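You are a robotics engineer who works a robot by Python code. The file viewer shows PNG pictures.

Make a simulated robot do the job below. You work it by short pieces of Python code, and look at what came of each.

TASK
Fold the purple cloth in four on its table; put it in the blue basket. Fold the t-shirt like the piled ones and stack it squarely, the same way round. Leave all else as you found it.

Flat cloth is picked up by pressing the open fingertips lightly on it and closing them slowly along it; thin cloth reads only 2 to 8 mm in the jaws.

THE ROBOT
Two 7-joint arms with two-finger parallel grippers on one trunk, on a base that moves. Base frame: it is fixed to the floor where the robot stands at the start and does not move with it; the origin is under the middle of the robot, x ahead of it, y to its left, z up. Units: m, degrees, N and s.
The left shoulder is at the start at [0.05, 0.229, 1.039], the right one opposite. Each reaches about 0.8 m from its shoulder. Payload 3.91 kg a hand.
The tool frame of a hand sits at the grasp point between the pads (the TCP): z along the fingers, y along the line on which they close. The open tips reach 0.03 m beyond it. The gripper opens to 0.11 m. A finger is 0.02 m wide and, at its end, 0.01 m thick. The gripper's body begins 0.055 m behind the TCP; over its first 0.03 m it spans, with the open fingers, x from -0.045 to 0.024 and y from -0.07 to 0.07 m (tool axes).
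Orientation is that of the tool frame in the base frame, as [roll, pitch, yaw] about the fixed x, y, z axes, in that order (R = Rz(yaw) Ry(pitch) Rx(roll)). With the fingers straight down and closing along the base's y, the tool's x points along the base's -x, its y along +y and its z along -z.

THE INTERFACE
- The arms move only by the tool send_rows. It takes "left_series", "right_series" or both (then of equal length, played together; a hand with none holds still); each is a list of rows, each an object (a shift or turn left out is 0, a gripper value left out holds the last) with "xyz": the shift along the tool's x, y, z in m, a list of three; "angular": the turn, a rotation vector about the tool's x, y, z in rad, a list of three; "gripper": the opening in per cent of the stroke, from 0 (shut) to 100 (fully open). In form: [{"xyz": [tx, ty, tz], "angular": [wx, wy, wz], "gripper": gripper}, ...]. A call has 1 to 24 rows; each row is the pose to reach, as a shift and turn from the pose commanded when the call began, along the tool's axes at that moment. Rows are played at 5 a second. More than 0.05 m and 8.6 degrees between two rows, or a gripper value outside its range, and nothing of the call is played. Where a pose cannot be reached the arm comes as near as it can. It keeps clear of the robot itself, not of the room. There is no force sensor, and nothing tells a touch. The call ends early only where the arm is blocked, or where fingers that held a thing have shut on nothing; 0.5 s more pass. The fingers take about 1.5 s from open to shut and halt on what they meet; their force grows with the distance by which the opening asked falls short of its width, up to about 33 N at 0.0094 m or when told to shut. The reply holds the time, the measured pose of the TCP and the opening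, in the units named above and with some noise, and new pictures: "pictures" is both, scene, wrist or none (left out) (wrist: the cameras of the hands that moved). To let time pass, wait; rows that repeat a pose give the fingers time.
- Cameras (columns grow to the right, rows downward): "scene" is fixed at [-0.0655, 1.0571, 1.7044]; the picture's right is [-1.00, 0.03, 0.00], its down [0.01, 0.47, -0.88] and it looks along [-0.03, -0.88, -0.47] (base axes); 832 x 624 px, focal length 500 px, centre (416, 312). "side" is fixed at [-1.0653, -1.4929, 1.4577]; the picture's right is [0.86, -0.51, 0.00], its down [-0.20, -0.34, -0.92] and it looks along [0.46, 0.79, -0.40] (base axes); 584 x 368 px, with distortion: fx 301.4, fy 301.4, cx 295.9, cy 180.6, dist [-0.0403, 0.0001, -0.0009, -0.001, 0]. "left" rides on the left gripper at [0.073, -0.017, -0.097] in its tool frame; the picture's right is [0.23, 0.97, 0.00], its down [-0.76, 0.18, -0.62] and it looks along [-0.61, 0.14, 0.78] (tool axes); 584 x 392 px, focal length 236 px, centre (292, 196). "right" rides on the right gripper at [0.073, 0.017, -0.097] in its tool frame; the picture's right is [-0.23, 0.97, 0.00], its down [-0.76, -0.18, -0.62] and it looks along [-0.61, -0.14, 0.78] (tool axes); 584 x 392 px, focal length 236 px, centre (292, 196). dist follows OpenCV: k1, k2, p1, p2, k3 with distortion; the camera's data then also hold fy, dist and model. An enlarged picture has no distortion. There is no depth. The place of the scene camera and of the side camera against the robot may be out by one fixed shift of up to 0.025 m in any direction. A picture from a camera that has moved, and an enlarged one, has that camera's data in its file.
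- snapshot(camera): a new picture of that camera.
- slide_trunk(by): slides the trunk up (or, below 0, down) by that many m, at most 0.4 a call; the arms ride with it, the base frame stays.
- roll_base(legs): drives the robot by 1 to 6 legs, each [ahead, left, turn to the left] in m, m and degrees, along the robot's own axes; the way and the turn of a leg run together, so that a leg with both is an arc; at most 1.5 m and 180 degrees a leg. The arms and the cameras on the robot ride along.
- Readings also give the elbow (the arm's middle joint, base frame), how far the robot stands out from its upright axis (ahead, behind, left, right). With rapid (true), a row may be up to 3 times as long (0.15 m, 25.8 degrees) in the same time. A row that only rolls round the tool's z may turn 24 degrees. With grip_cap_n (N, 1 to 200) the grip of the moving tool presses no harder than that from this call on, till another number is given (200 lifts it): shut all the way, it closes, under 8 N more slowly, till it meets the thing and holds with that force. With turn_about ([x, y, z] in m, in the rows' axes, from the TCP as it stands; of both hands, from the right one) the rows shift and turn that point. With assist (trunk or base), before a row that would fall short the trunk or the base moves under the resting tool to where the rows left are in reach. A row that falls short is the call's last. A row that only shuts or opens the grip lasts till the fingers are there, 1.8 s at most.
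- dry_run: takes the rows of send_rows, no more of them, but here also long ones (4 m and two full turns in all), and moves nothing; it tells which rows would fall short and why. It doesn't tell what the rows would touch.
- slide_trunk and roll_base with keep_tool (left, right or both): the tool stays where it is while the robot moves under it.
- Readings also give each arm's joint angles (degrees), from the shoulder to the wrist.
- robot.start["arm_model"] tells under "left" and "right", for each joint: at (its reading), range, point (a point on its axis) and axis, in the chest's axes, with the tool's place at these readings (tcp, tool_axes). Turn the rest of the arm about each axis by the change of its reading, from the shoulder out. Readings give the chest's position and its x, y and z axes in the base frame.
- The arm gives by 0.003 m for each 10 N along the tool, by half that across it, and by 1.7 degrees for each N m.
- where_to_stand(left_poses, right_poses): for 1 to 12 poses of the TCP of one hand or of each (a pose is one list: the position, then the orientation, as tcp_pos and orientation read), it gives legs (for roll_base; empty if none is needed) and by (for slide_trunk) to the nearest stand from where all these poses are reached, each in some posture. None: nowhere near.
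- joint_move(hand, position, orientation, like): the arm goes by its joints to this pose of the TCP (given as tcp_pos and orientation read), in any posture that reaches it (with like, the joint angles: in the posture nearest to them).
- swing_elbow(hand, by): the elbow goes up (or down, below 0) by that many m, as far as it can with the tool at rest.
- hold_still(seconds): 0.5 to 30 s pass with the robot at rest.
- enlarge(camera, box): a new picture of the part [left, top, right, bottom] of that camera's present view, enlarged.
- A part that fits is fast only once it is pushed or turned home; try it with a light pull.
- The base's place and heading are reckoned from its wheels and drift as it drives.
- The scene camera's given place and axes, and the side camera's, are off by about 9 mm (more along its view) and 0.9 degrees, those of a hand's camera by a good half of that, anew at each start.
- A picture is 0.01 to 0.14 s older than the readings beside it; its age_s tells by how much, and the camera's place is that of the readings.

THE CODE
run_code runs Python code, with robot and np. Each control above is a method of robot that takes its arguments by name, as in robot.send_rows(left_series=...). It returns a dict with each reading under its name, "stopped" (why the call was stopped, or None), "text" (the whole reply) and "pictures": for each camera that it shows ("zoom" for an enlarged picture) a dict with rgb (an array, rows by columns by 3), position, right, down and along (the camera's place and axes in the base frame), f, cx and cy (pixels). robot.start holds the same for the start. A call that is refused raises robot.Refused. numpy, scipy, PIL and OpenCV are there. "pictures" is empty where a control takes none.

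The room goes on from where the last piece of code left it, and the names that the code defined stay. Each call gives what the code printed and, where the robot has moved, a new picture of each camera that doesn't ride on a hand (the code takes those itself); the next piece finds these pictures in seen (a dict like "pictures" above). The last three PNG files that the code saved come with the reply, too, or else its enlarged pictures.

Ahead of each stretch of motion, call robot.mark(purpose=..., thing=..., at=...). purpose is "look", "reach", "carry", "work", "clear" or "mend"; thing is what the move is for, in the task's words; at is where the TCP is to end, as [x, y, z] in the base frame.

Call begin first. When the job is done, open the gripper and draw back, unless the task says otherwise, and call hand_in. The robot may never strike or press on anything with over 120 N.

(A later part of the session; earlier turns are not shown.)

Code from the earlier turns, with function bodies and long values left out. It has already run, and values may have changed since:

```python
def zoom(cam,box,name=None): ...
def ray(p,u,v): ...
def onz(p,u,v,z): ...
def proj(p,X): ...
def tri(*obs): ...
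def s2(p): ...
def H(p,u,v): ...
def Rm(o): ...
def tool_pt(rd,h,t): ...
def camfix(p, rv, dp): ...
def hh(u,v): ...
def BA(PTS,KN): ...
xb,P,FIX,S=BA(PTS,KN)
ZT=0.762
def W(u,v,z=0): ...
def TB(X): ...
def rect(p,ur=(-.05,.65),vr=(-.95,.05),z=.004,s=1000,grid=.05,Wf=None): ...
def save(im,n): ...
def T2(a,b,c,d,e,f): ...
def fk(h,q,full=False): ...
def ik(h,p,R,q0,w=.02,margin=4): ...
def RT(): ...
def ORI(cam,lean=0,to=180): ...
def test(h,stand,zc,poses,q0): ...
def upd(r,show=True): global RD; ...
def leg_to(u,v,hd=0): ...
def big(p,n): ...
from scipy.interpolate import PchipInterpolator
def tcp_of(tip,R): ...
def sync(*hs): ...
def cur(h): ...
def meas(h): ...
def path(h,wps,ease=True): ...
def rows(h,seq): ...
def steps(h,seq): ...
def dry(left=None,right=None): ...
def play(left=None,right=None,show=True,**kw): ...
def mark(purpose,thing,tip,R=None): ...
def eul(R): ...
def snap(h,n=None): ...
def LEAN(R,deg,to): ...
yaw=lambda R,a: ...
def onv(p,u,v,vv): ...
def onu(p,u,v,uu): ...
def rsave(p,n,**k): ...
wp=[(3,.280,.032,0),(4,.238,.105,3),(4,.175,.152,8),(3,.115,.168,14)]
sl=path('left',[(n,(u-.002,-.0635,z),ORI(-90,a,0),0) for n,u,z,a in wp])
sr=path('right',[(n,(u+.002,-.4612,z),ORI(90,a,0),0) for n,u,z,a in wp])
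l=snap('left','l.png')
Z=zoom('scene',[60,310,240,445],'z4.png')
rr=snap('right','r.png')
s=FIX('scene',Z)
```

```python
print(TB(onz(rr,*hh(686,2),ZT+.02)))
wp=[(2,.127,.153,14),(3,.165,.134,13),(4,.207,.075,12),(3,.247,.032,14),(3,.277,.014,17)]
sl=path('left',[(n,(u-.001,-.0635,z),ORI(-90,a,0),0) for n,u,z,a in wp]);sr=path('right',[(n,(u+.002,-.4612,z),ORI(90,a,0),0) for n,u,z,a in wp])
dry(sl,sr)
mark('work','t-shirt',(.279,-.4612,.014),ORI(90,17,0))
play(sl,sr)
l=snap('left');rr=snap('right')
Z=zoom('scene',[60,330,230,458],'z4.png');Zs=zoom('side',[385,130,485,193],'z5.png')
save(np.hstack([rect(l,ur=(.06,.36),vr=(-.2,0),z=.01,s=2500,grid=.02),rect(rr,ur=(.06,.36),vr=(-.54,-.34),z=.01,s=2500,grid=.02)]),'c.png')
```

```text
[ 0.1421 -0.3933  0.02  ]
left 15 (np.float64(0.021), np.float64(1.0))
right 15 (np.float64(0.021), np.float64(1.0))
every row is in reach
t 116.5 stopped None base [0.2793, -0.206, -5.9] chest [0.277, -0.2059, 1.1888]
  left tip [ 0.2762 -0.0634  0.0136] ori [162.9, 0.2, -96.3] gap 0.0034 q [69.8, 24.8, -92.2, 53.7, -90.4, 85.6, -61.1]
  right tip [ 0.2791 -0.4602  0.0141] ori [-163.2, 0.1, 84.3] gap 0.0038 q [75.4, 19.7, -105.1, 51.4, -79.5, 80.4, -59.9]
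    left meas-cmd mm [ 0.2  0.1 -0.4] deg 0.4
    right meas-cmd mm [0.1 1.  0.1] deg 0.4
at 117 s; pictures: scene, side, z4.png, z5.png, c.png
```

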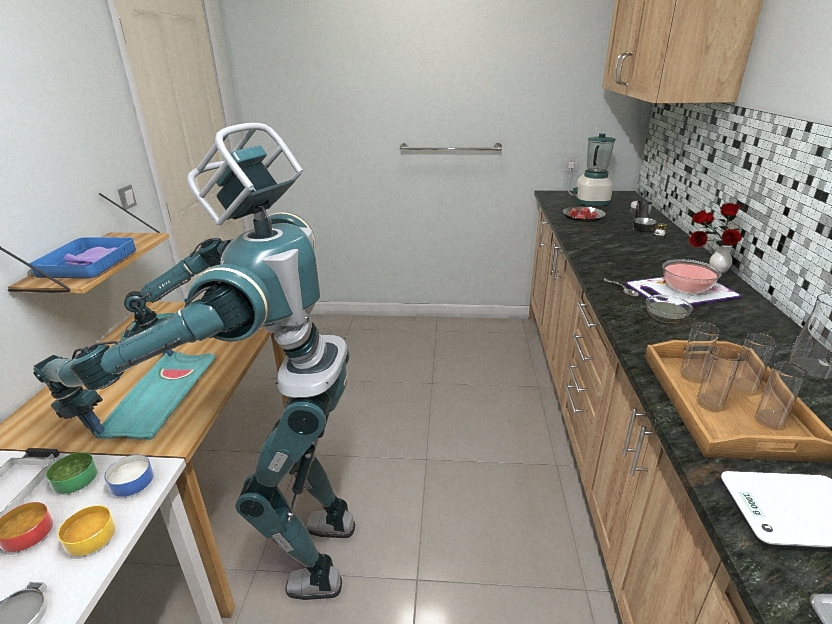

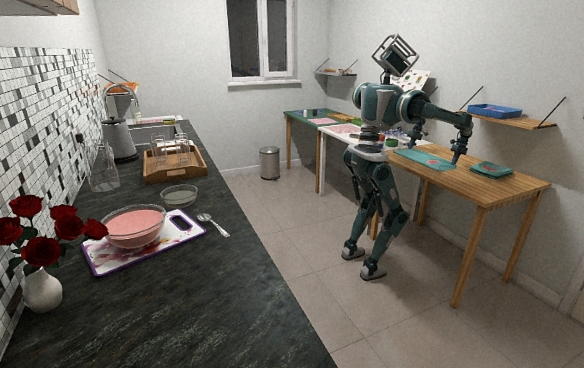

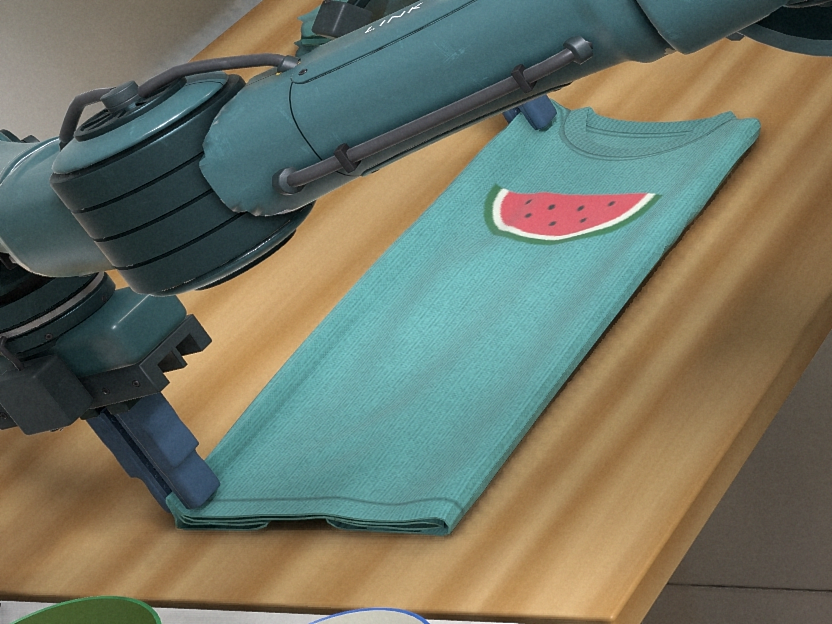

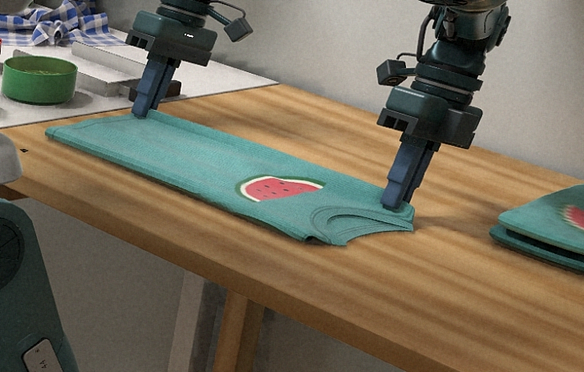

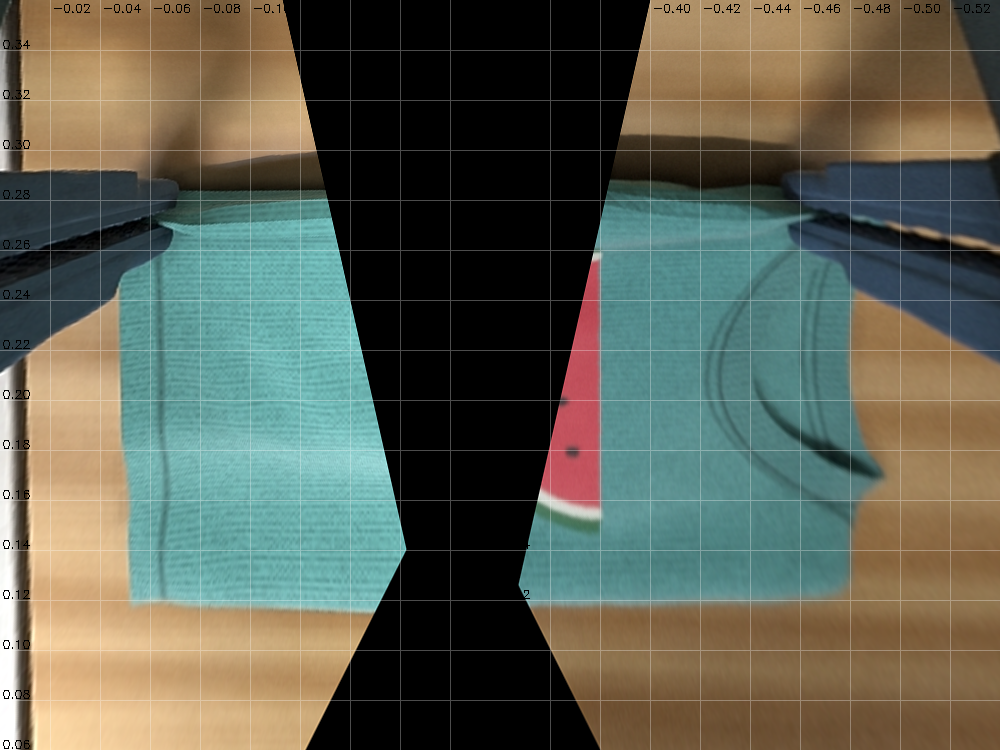

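```python
sl=path('left',[(3,(.283,-.0635,.022),ORI(-90,16,0),.034),(3,(.28,-.068,.06),ORI(-85,11,0),.046),(8,(.276,-.19,.075),ORI(-25,7,0),.046),(4,(.275,-.267,.035),ORI(0,6,0),.046)])
sr=path('right',[(3,(.286,-.4612,.022),ORI(90,16,0),.034),(3,(.275,-.458,.06),ORI(85,10,0),.046),(8,(.16,-.36,.075),ORI(25,5,180),.046),(4,(.140,-.267,.035),ORI(0,8,180),.046)])
dry(sl,sr)
def hf(c,z,a,lean):
    """poses of both hands about centre c, turned by a, leaning toward the robot"""
    d=np.array([np.cos(np.radians(a)),np.sin(np.radians(a))])*HW
    return ((*(np.array(c)+d),z),LEAN(ORI(a,6,a),lean,180)),((*(np.array(c)-d),z),LEAN(ORI(a,8,a+180),lean,180))
HW=.0675
ex=[hf((.2075,-.267),.004,0,0),hf((.19,-.25),.23,0,0),hf((.24,-.22),.24,45,5),hf((.32,-.21),.24,90,10),hf((.2,-.21),.1,90,13),hf((.115,-.21),.02,90,16)]
dry(sl[::2]+[(*e[0],0) for e in ex],sr[::2]+[(*e[1],0) for e in ex])
```

```text
left 18 (np.float64(0.025), np.float64(7.5))
right 18 (np.float64(0.03), np.float64(7.7))
every row is in reach
left 15 (np.float64(0.227), np.float64(45.3))
right 15 (np.float64(0.227), np.float64(45.3))
every row is in reach
at 117 s; pictures: scene, side
```

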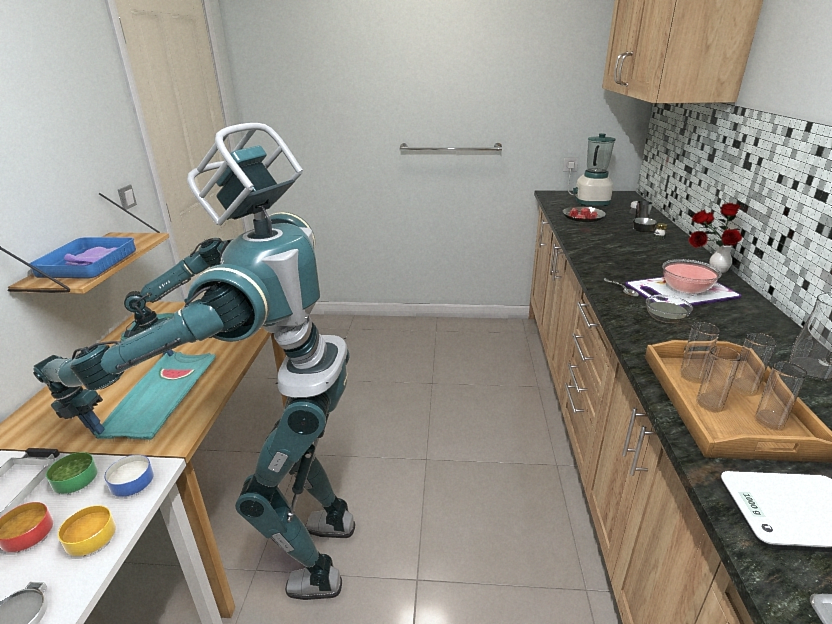

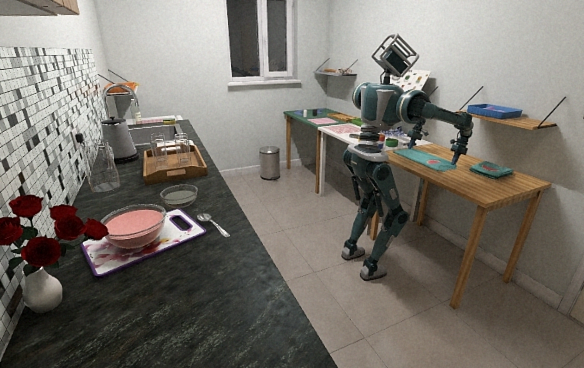

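```python
mark('clear','t-shirt',(.275,-.458,.06))
play(sl[:5],sr[:5],show=False)
mark('reach','t-shirt',(.14,-.267,.035))
play(sl[5:],sr[5:])
l=snap('left');rr=snap('right')
Z=zoom('scene',[70,330,230,450],'z4.png');Zs=zoom('side',[385,130,485,193],'z5.png')
save(np.vstack([rect(l,ur=(.08,.34),vr=(-.52,-.02),z=.01,s=2000,grid=.02),rect(rr,ur=(.08,.24),vr=(-.52,-.02),z=.01,s=2000,grid=.02)]),'c.png')
```

```text
t 121.4 stopped None base [0.2793, -0.206, -5.9] chest [0.2773, -0.2055, 1.1887]
  left tip [ 0.2748 -0.2666  0.035 ] ori [-179.8, 6.3, -5.9] gap 0.0461 q [71.6, 4.3, -92.6, 55.9, -98.2, 80.6, 52.8]
  right tip [ 0.1401 -0.2663  0.0348] ori [179.8, -8.1, -6.1] gap 0.0464 q [77.5, 11.4, -109.5, 101.4, -115.6, 72.6, 97.6]
    left meas-cmd mm [-0.2  0.4 -0. ] deg 0.4
    right meas-cmd mm [ 0.1  0.7 -0.2] deg 0.3
at 121 s; pictures: scene, side, z4.png, z5.png, c.png
```

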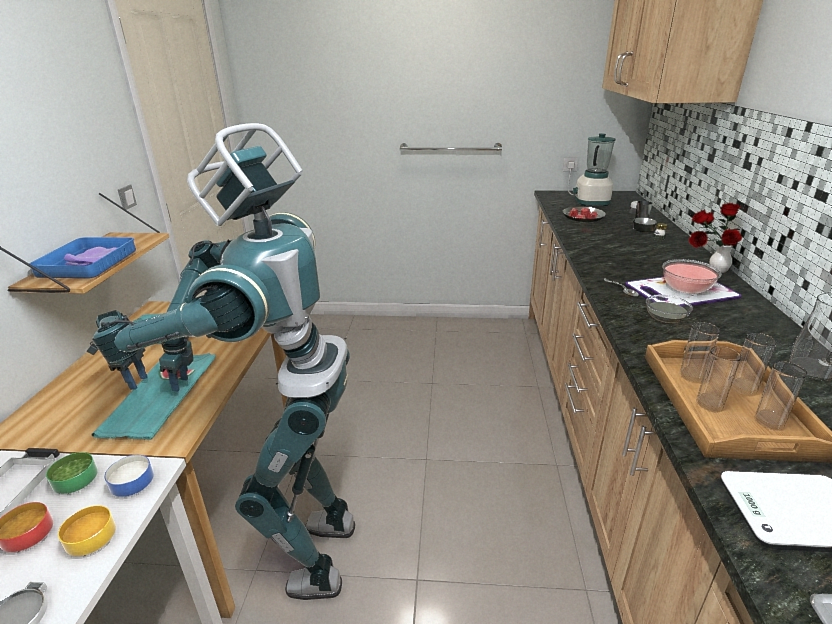

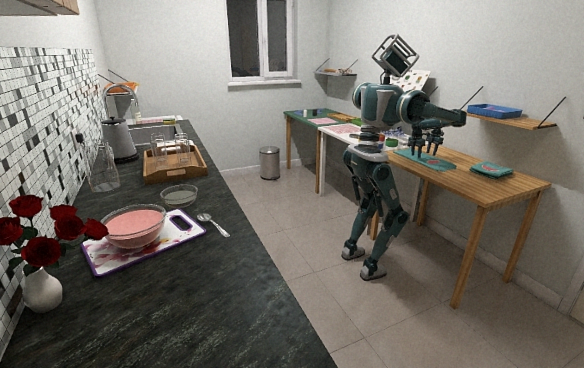

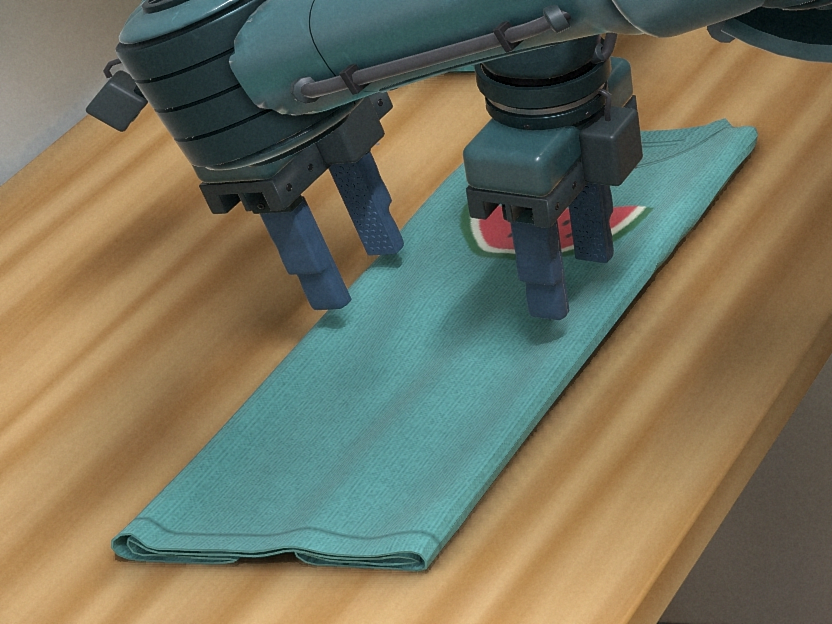

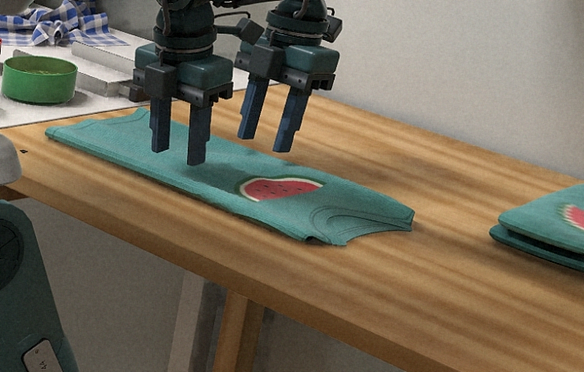

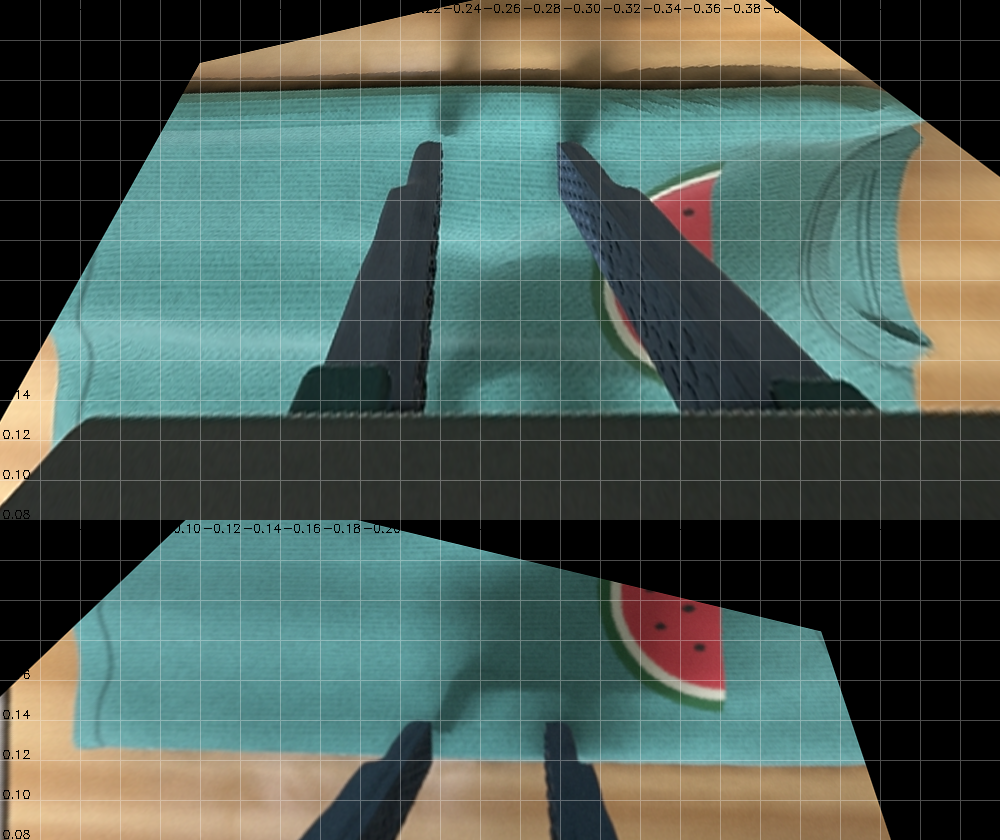

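```python
mark('reach','t-shirt',(.141,-.266,.003))
play(path('left',[(3,(.274,-.266,.011),None,None),(2,(.274,-.266,.0035),None,None)]),path('right',[(3,(.141,-.266,.011),None,None),(2,(.141,-.266,.003),None,None)]))
mark('work','t-shirt',(.141,-.266,.003))
play(path('left',[(5,None,None,0)]),path('right',[(5,None,None,0)]))
a=zoom('left',[200,70,400,204],'l.png');Z=zoom('scene',[105,355,215,437],'z4.png');Zs=zoom('side',[400,143,450,175],'z5.png')
```

```text
t 122.6 stopped None base [0.2793, -0.206, -5.9] chest [0.2761, -0.2057, 1.1885]
  left tip [ 0.274  -0.2663  0.0062] ori [-179.9, 6.1, -6.2] gap 0.0459 q [68.9, 2.7, -93.6, 51.7, -99.3, 77.6, 50.4]
  right tip [ 0.1411 -0.2651  0.005 ] ori [179.9, -8.2, -6.0] gap 0.0463 q [74.2, 10.3, -111.4, 97.6, -118.5, 70.0, 96.8]
    left meas-cmd mm [ 0.  -0.3  2.7] deg 0.3
    right meas-cmd mm [0.1 0.9 2. ] deg 0.2
t 125.2 stopped None base [0.2793, -0.206, -5.9] chest [0.2762, -0.2057, 1.1883]
  left tip [ 0.2745 -0.2668  0.0064] ori [179.9, 5.8, -5.9] gap 0.0061 q [68.9, 2.9, -93.6, 52.0, -99.4, 77.3, 50.9]
  right tip [ 0.1411 -0.2646  0.0049] ori [-179.8, -8.1, -5.9] gap 0.0063 q [74.2, 10.5, -111.3, 97.6, -118.5, 69.7, 96.6]
    left meas-cmd mm [ 0.5 -0.8  2.9] deg 0.2
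    right meas-cmd mm [0.1 1.4 1.9] deg 0.2
at 127 s; pictures: scene, side, l.png, z4.png, z5.png
```

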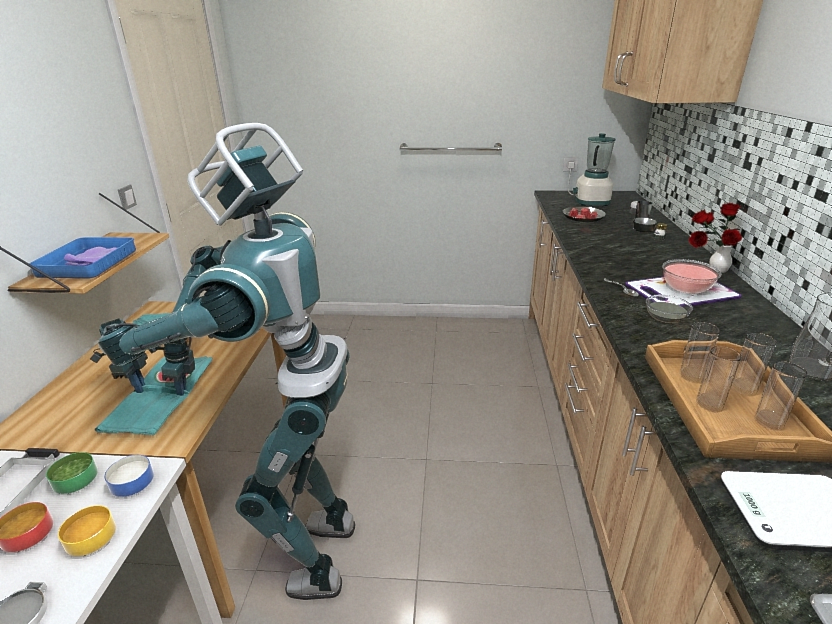

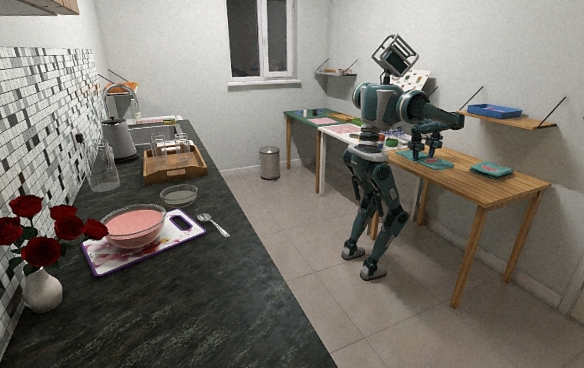

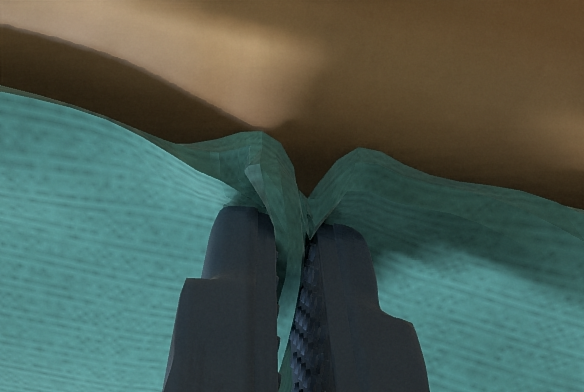

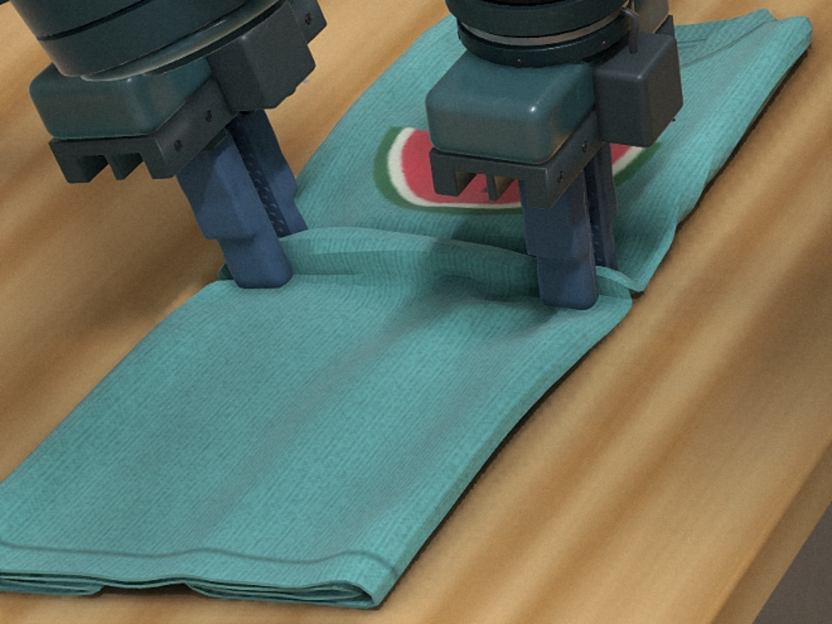

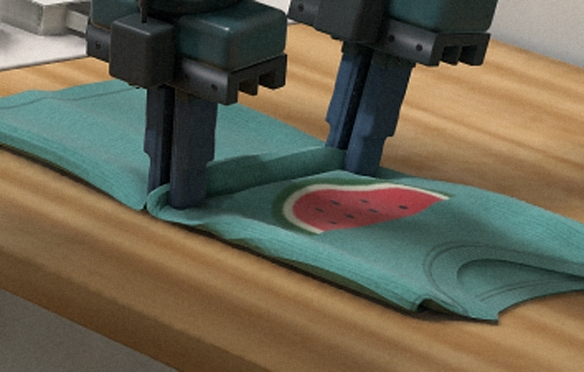

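```python
HW=.0675
def hfpath(wp,g=0):
    ps=[(n,hf(c,z,a,le)) for n,c,z,a,le in wp]
    return path('left',[(n,p[0][0],p[0][1],g) for n,p in ps]),path('right',[(n,p[1][0],p[1][1],g) for n,p in ps])
sl,sr=hfpath([(3,(.2075,-.266),.03,0,0),(6,(.202,-.262),.14,0,0),(5,(.195,-.255),.235,0,0)])
dry(sl,sr)
mark('work','t-shirt',(.13,-.255,.235))
play(sl,sr)
l=snap('left','l.png');Z=zoom('scene',[85,300,235,412],'z4.png');Zs=zoom('side',[390,112,470,170],'z5.png')
```

```text
left 14 (np.float64(0.021), np.float64(0.0))
right 14 (np.float64(0.02), np.float64(0.0))
every row is in reach
t 134.8 stopped None base [0.2793, -0.206, -5.9] chest [0.2772, -0.2057, 1.1889]
  left tip [ 0.2629 -0.2543  0.2352] ori [179.9, 5.9, -6.0] gap 0.0059 q [89.1, 12.1, -83.4, 73.4, -87.5, 98.6, 61.9]
  right tip [ 0.1275 -0.2547  0.2354] ori [179.8, -8.0, -5.9] gap 0.0061 q [95.8, 12.5, -90.4, 111.1, -92.4, 90.2, 98.3]
    left meas-cmd mm [0.4 0.7 0.2] deg 0.1
    right meas-cmd mm [0.  0.3 0.4] deg 0.2
at 137 s; pictures: scene, side, l.png, z4.png, z5.png
```

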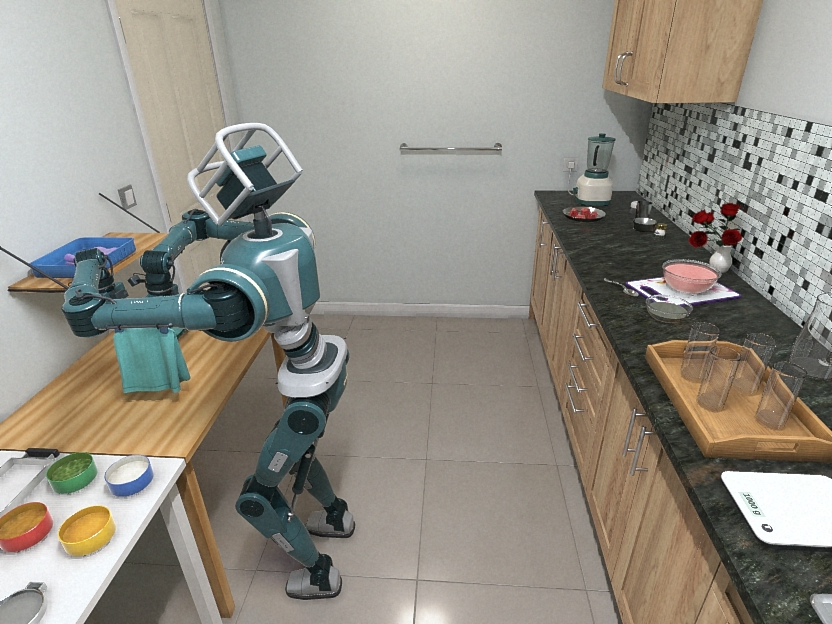

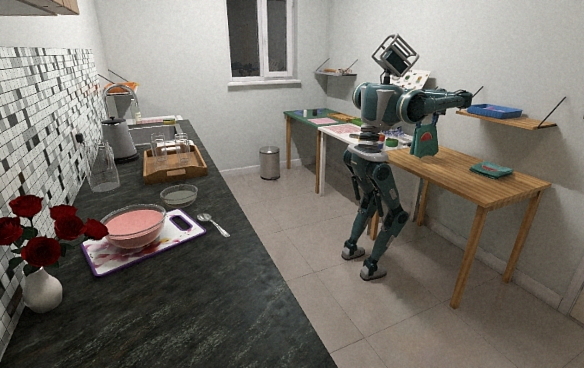

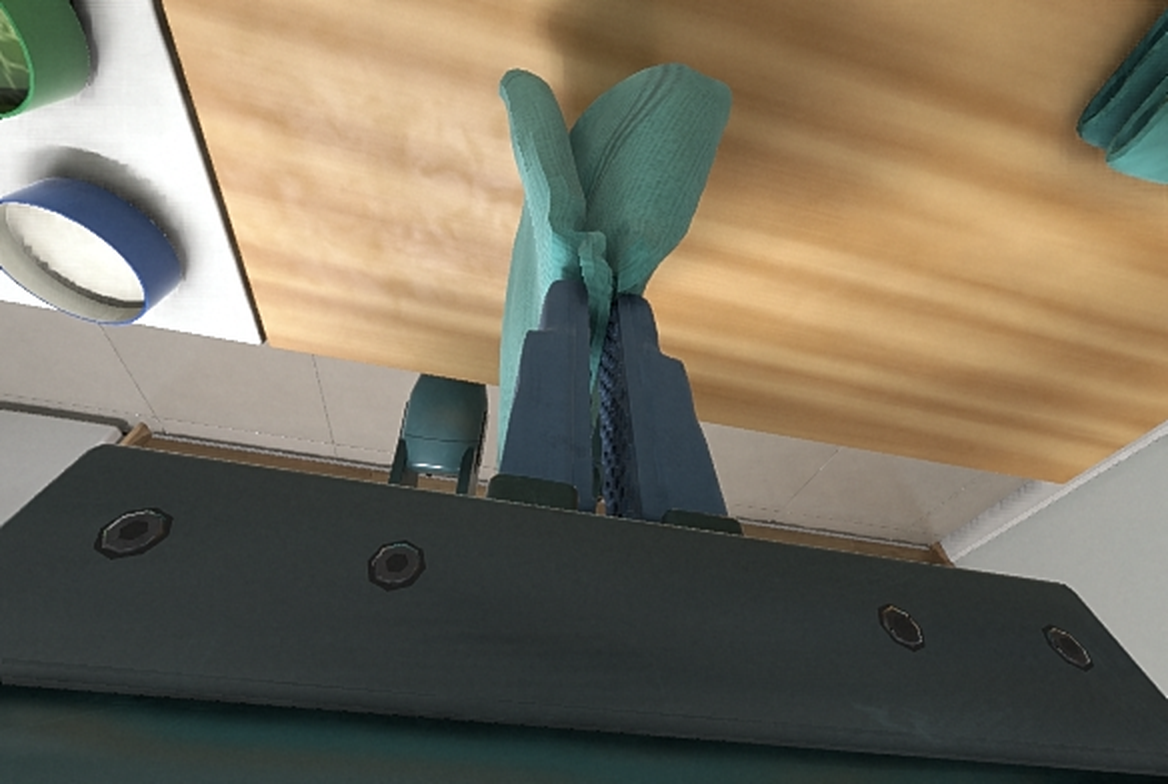

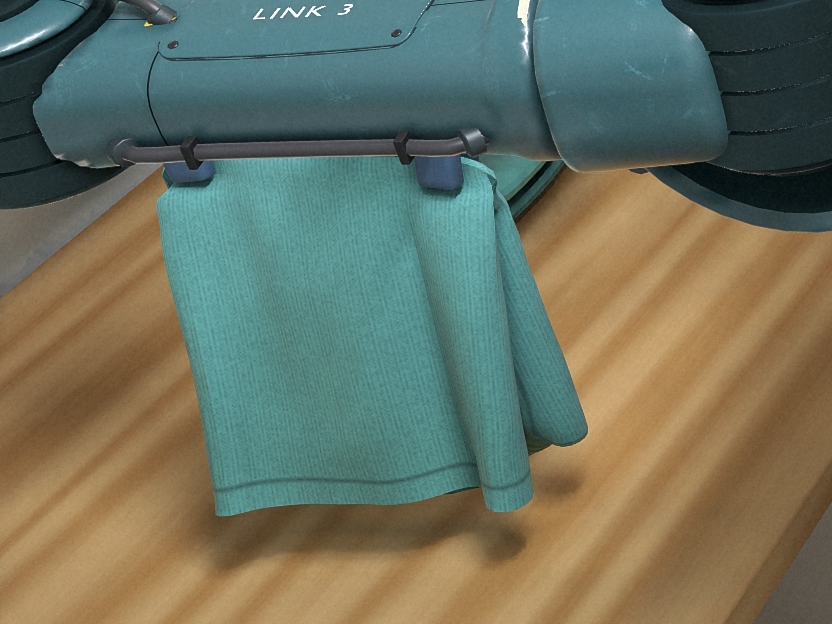

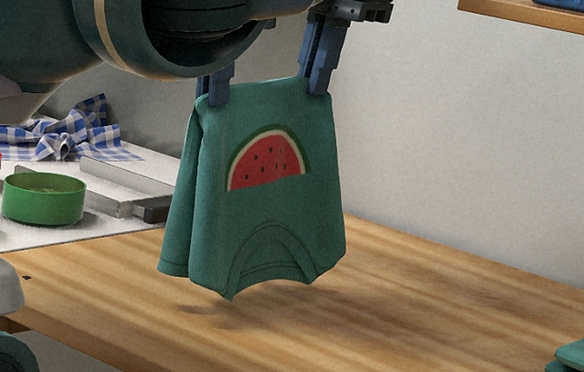

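```python
sl,sr=hfpath([(7,(.255,-.195),.24,45,4),(7,(.35,-.152),.228,90,10),(2,(.348,-.15),.192,90,11)])
sl2,sr2=None,None
ex=[hf((.30,-.15),.165,90,12),hf((.2,-.15),.07,90,14),hf((.125,-.15),.02,90,17)]
dry(sl+[(*e[0],0) for e in ex],sr+[(*e[1],0) for e in ex])
sl,sr=hfpath([(7,(.255,-.195),.24,45,4),(7,(.35,-.152),.228,90,10)])
print(steps('left',sl),steps('right',sr))
```

```text
left 19 (np.float64(0.139), np.float64(6.5))
right 19 (np.float64(0.139), np.float64(6.5))
every row is in reach
(np.float64(0.019), np.float64(6.5)) (np.float64(0.025), np.float64(6.5))
at 137 s; pictures: scene, side
```

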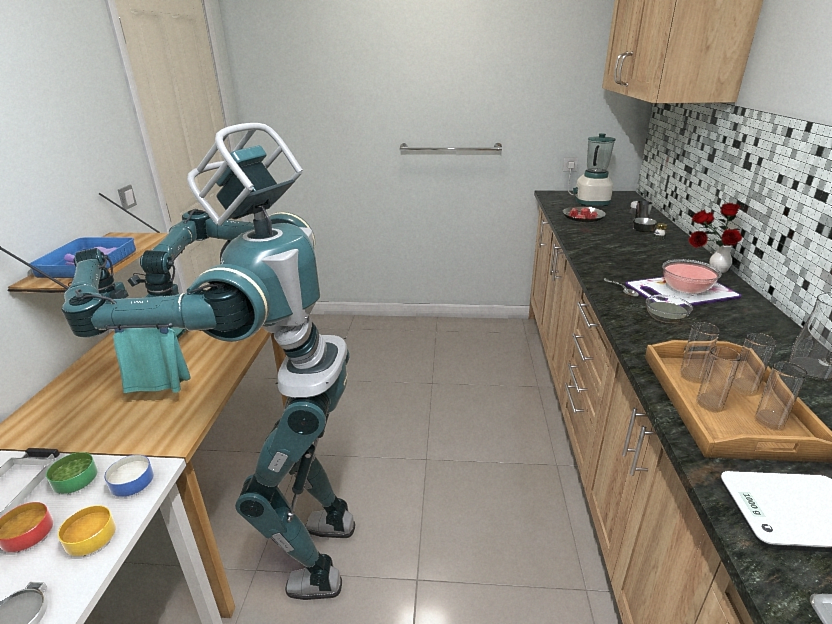

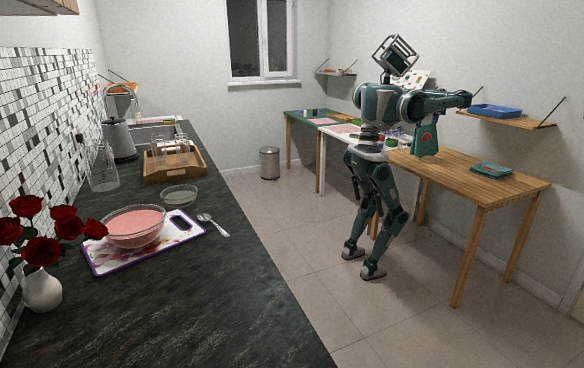

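```python
def pair(fn,start,wp,g=0):
    T=np.cumsum([0]+[w[0] for w in wp]);X=np.array([start]+[w[1:] for w in wp],float)
    Xi=PchipInterpolator(T,X)(np.arange(1,T[-1]+1));ps=[fn(*x) for x in Xi]
    return [(np.array(p[0][0]),p[0][1],g) for p in ps],[(np.array(p[1][0]),p[1][1],g) for p in ps]
hf2=lambda u,v,z,a,le:hf((u,v),z,a,le)
sl,sr=pair(hf2,(.195,-.255,.235,0,0),[(7,.255,-.195,.24,45,4),(7,.35,-.152,.228,90,10)])
print(steps('left',sl),steps('right',sr))
mark('work','t-shirt',(.35,-.22,.228))
play(sl,sr)
l=snap('left','l.png');Z=zoom('scene',[0,310,170,437],'z4.png');Zs=zoom('side',[385,108,475,165],'z5.png')
```

```text
(np.float64(0.019), np.float64(6.5)) (np.float64(0.024), np.float64(6.5))
t 140.8 stopped None base [0.2793, -0.206, -5.9] chest [0.2772, -0.2056, 1.1889]
  left tip [ 0.3504 -0.084   0.2277] ori [170.2, 5.7, 82.8] gap 0.0058 q [86.0, 36.7, -80.5, 78.8, -96.7, 85.2, 131.0]
  right tip [ 0.3501 -0.2189  0.2279] ori [169.6, -8.1, 85.2] gap 0.0056 q [91.6, 0.1, -89.6, 55.9, -92.8, 78.6, -34.5]
    left meas-cmd mm [ 0.4  0.5 -0.3] deg 0.4
    right meas-cmd mm [ 0.1  0.6 -0.1] deg 0.5
at 143 s; pictures: scene, side, l.png, z4.png, z5.png
```

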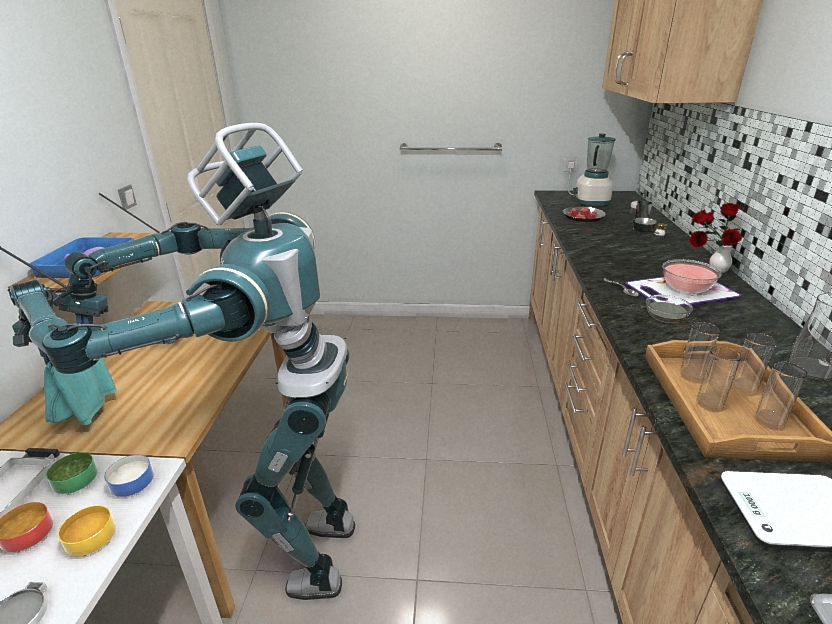

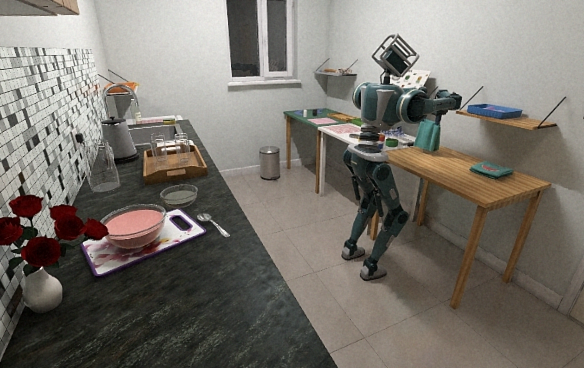

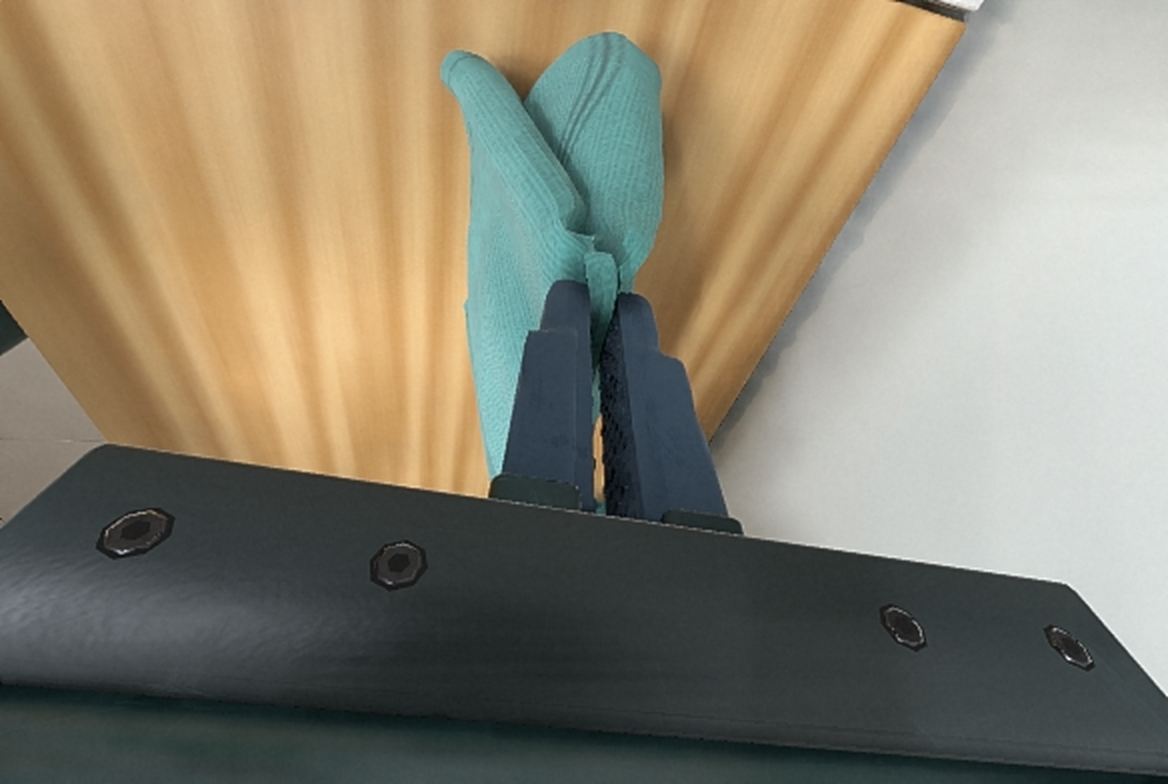

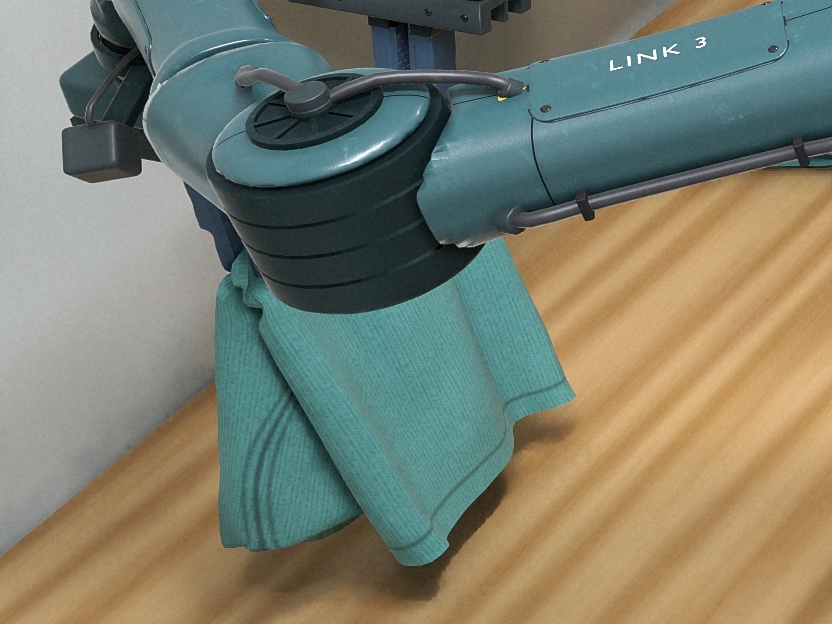

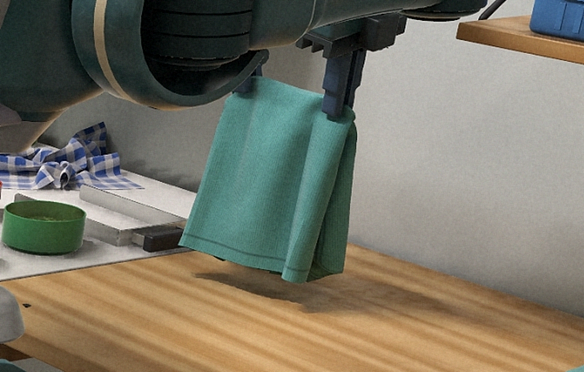

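```python
sl,sr=pair(hf2,(.35,-.152,.228,90,10),[(3,.382,-.15,.218,90,22),(2,.372,-.15,.182,90,24),(4,.29,-.15,.158,90,22),(6,.185,-.15,.078,90,18),(5,.112,-.15,.020,90,17)])
dry(sl,sr)
```

```text
left 20 (np.float64(0.025), np.float64(5.3))
right 20 (np.float64(0.025), np.float64(5.3))
every row is in reach
at 143 s; pictures: scene, side
```

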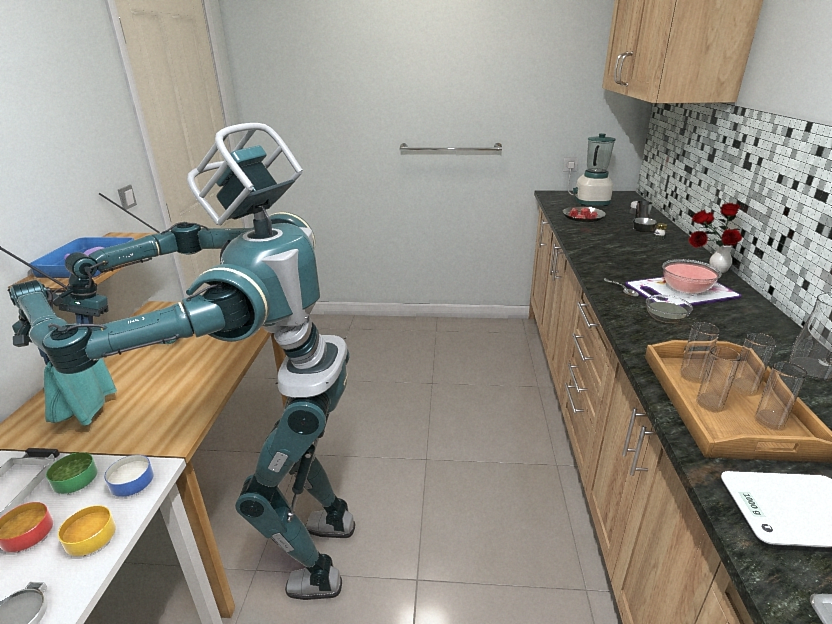

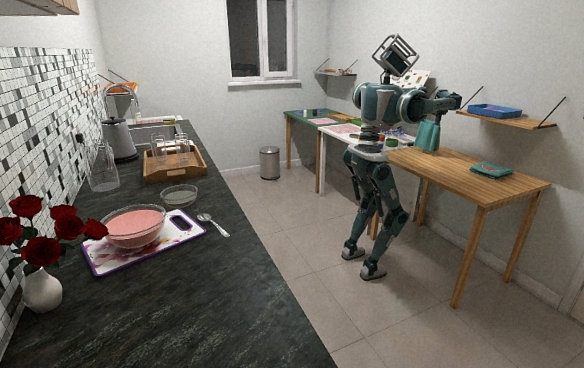

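```python
mark('work','t-shirt',(.112,-.2175,.02))
play(sl,sr)
l=snap('left','l.png');Z=zoom('scene',[60,360,200,465],'z4.png');Zs=zoom('side',[385,130,455,174],'z5.png')
```

```text
t 147.1 stopped None base [0.2793, -0.206, -5.9] chest [0.2771, -0.2057, 1.1875]
  left tip [ 0.1119 -0.0818  0.0202] ori [162.9, 5.8, 82.0] gap 0.0058 q [55.9, 60.1, -97.0, 128.0, -143.6, 63.6, 169.8]
  right tip [ 0.1115 -0.2168  0.0202] ori [162.8, -7.4, 86.2] gap 0.0054 q [72.9, 6.7, -112.5, 105.9, -133.7, 70.6, 21.4]
    left meas-cmd mm [-0.1  0.7  0.2] deg 0.3
    right meas-cmd mm [-0.5  0.7  0.2] deg 0.3
at 149 s; pictures: scene, side, l.png, z4.png, z5.png
```

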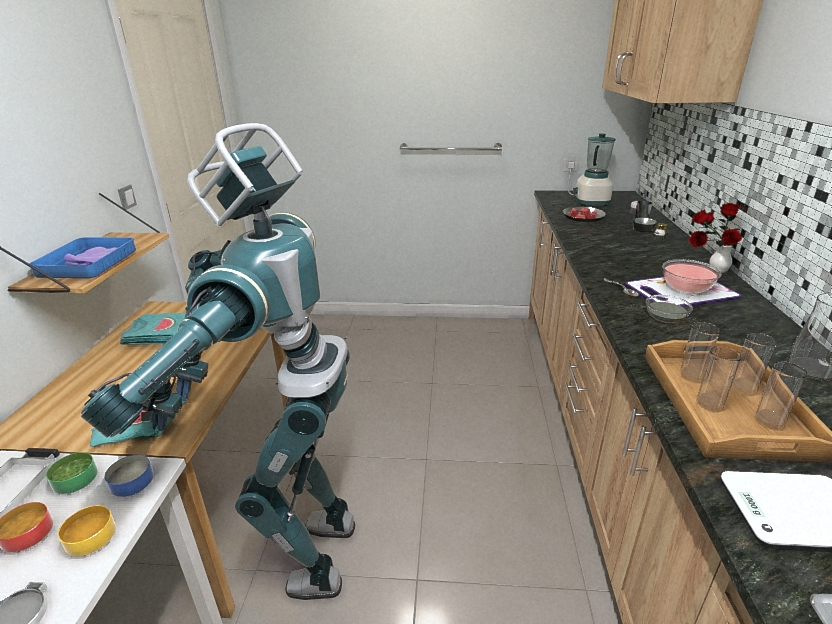

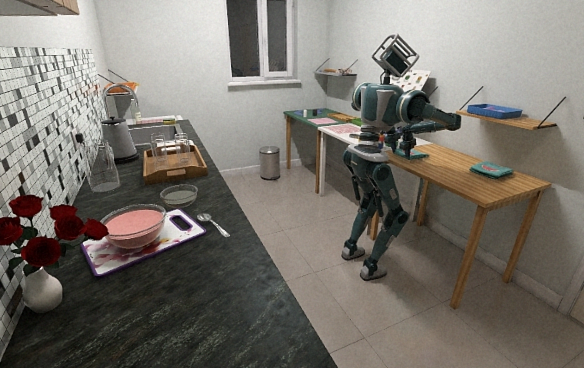

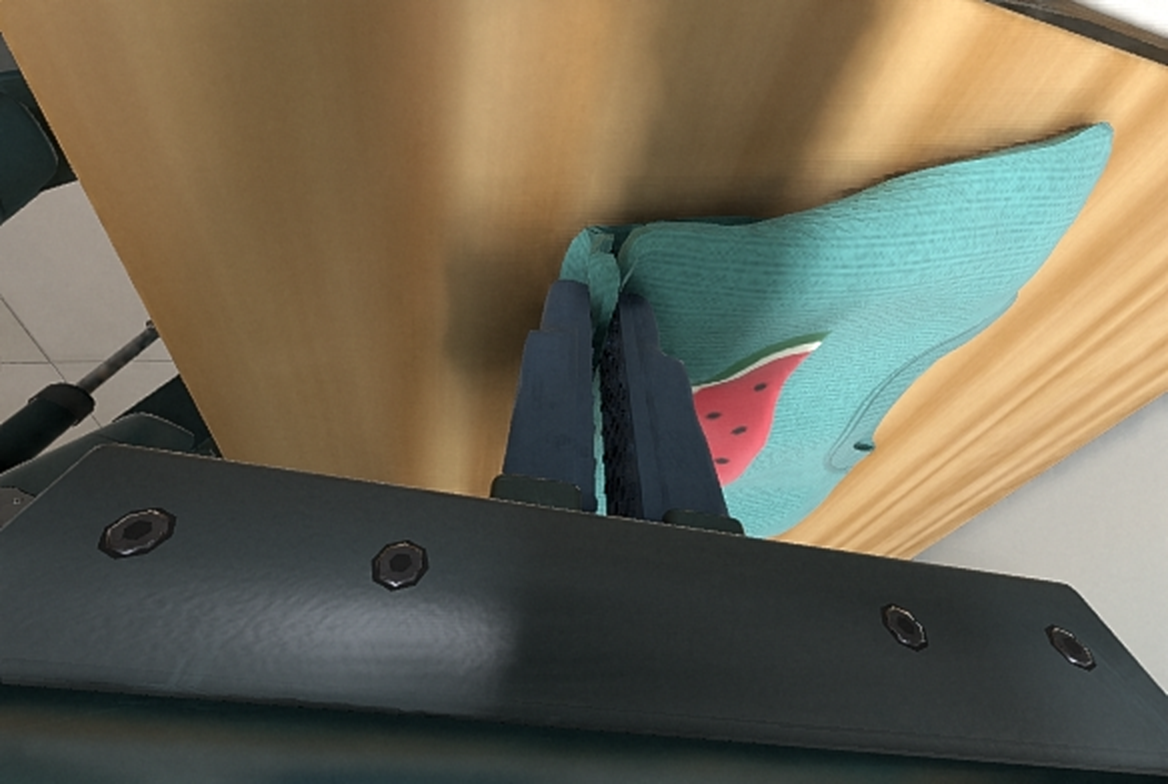

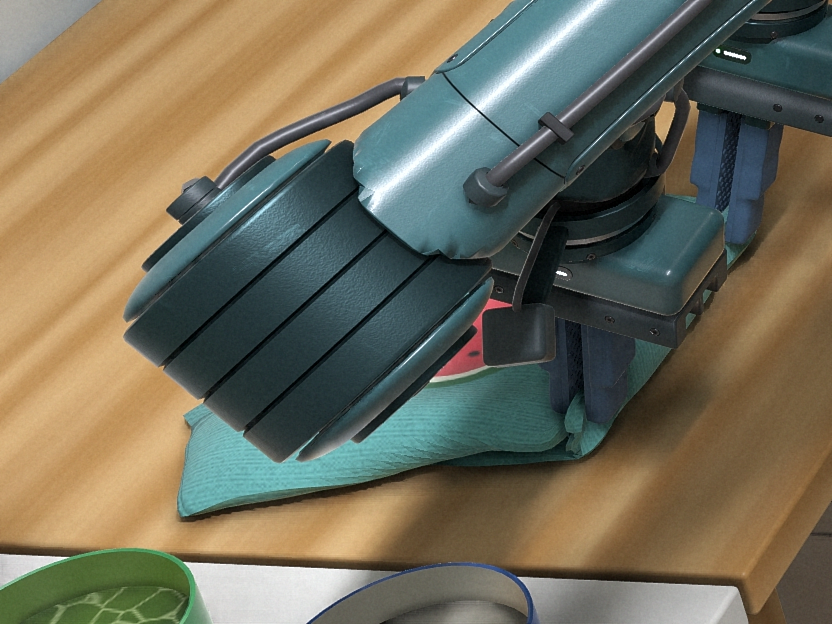

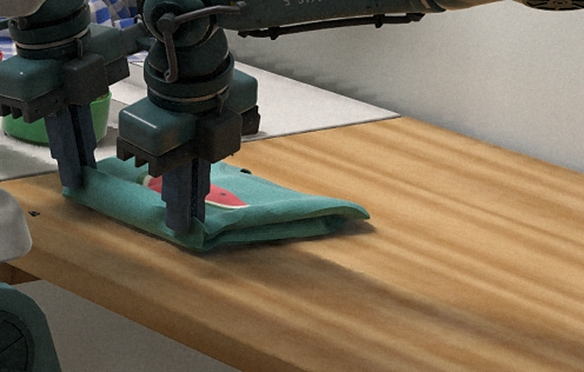

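```python
rr=snap('right','r.png')
save(np.hstack([rect(l,ur=(.06,.38),vr=(-.3,.02),z=.015,s=2000,grid=.02),rect(rr,ur=(.06,.38),vr=(-.3,.02),z=.015,s=2000,grid=.02)]),'c.png')
s=FIX('scene',Z);d=FIX('side',Zs)
print('left shoulder corner',TB(tri((s,181,515),(l,*hh(1108,124)))[0]))
Zs2=zoom('side',[400,143,440,168],'z5.png')
```

```text
left shoulder corner [ 0.2744 -0.0146  0.0051]
at 149 s; pictures: r.png, c.png, z5.png
```

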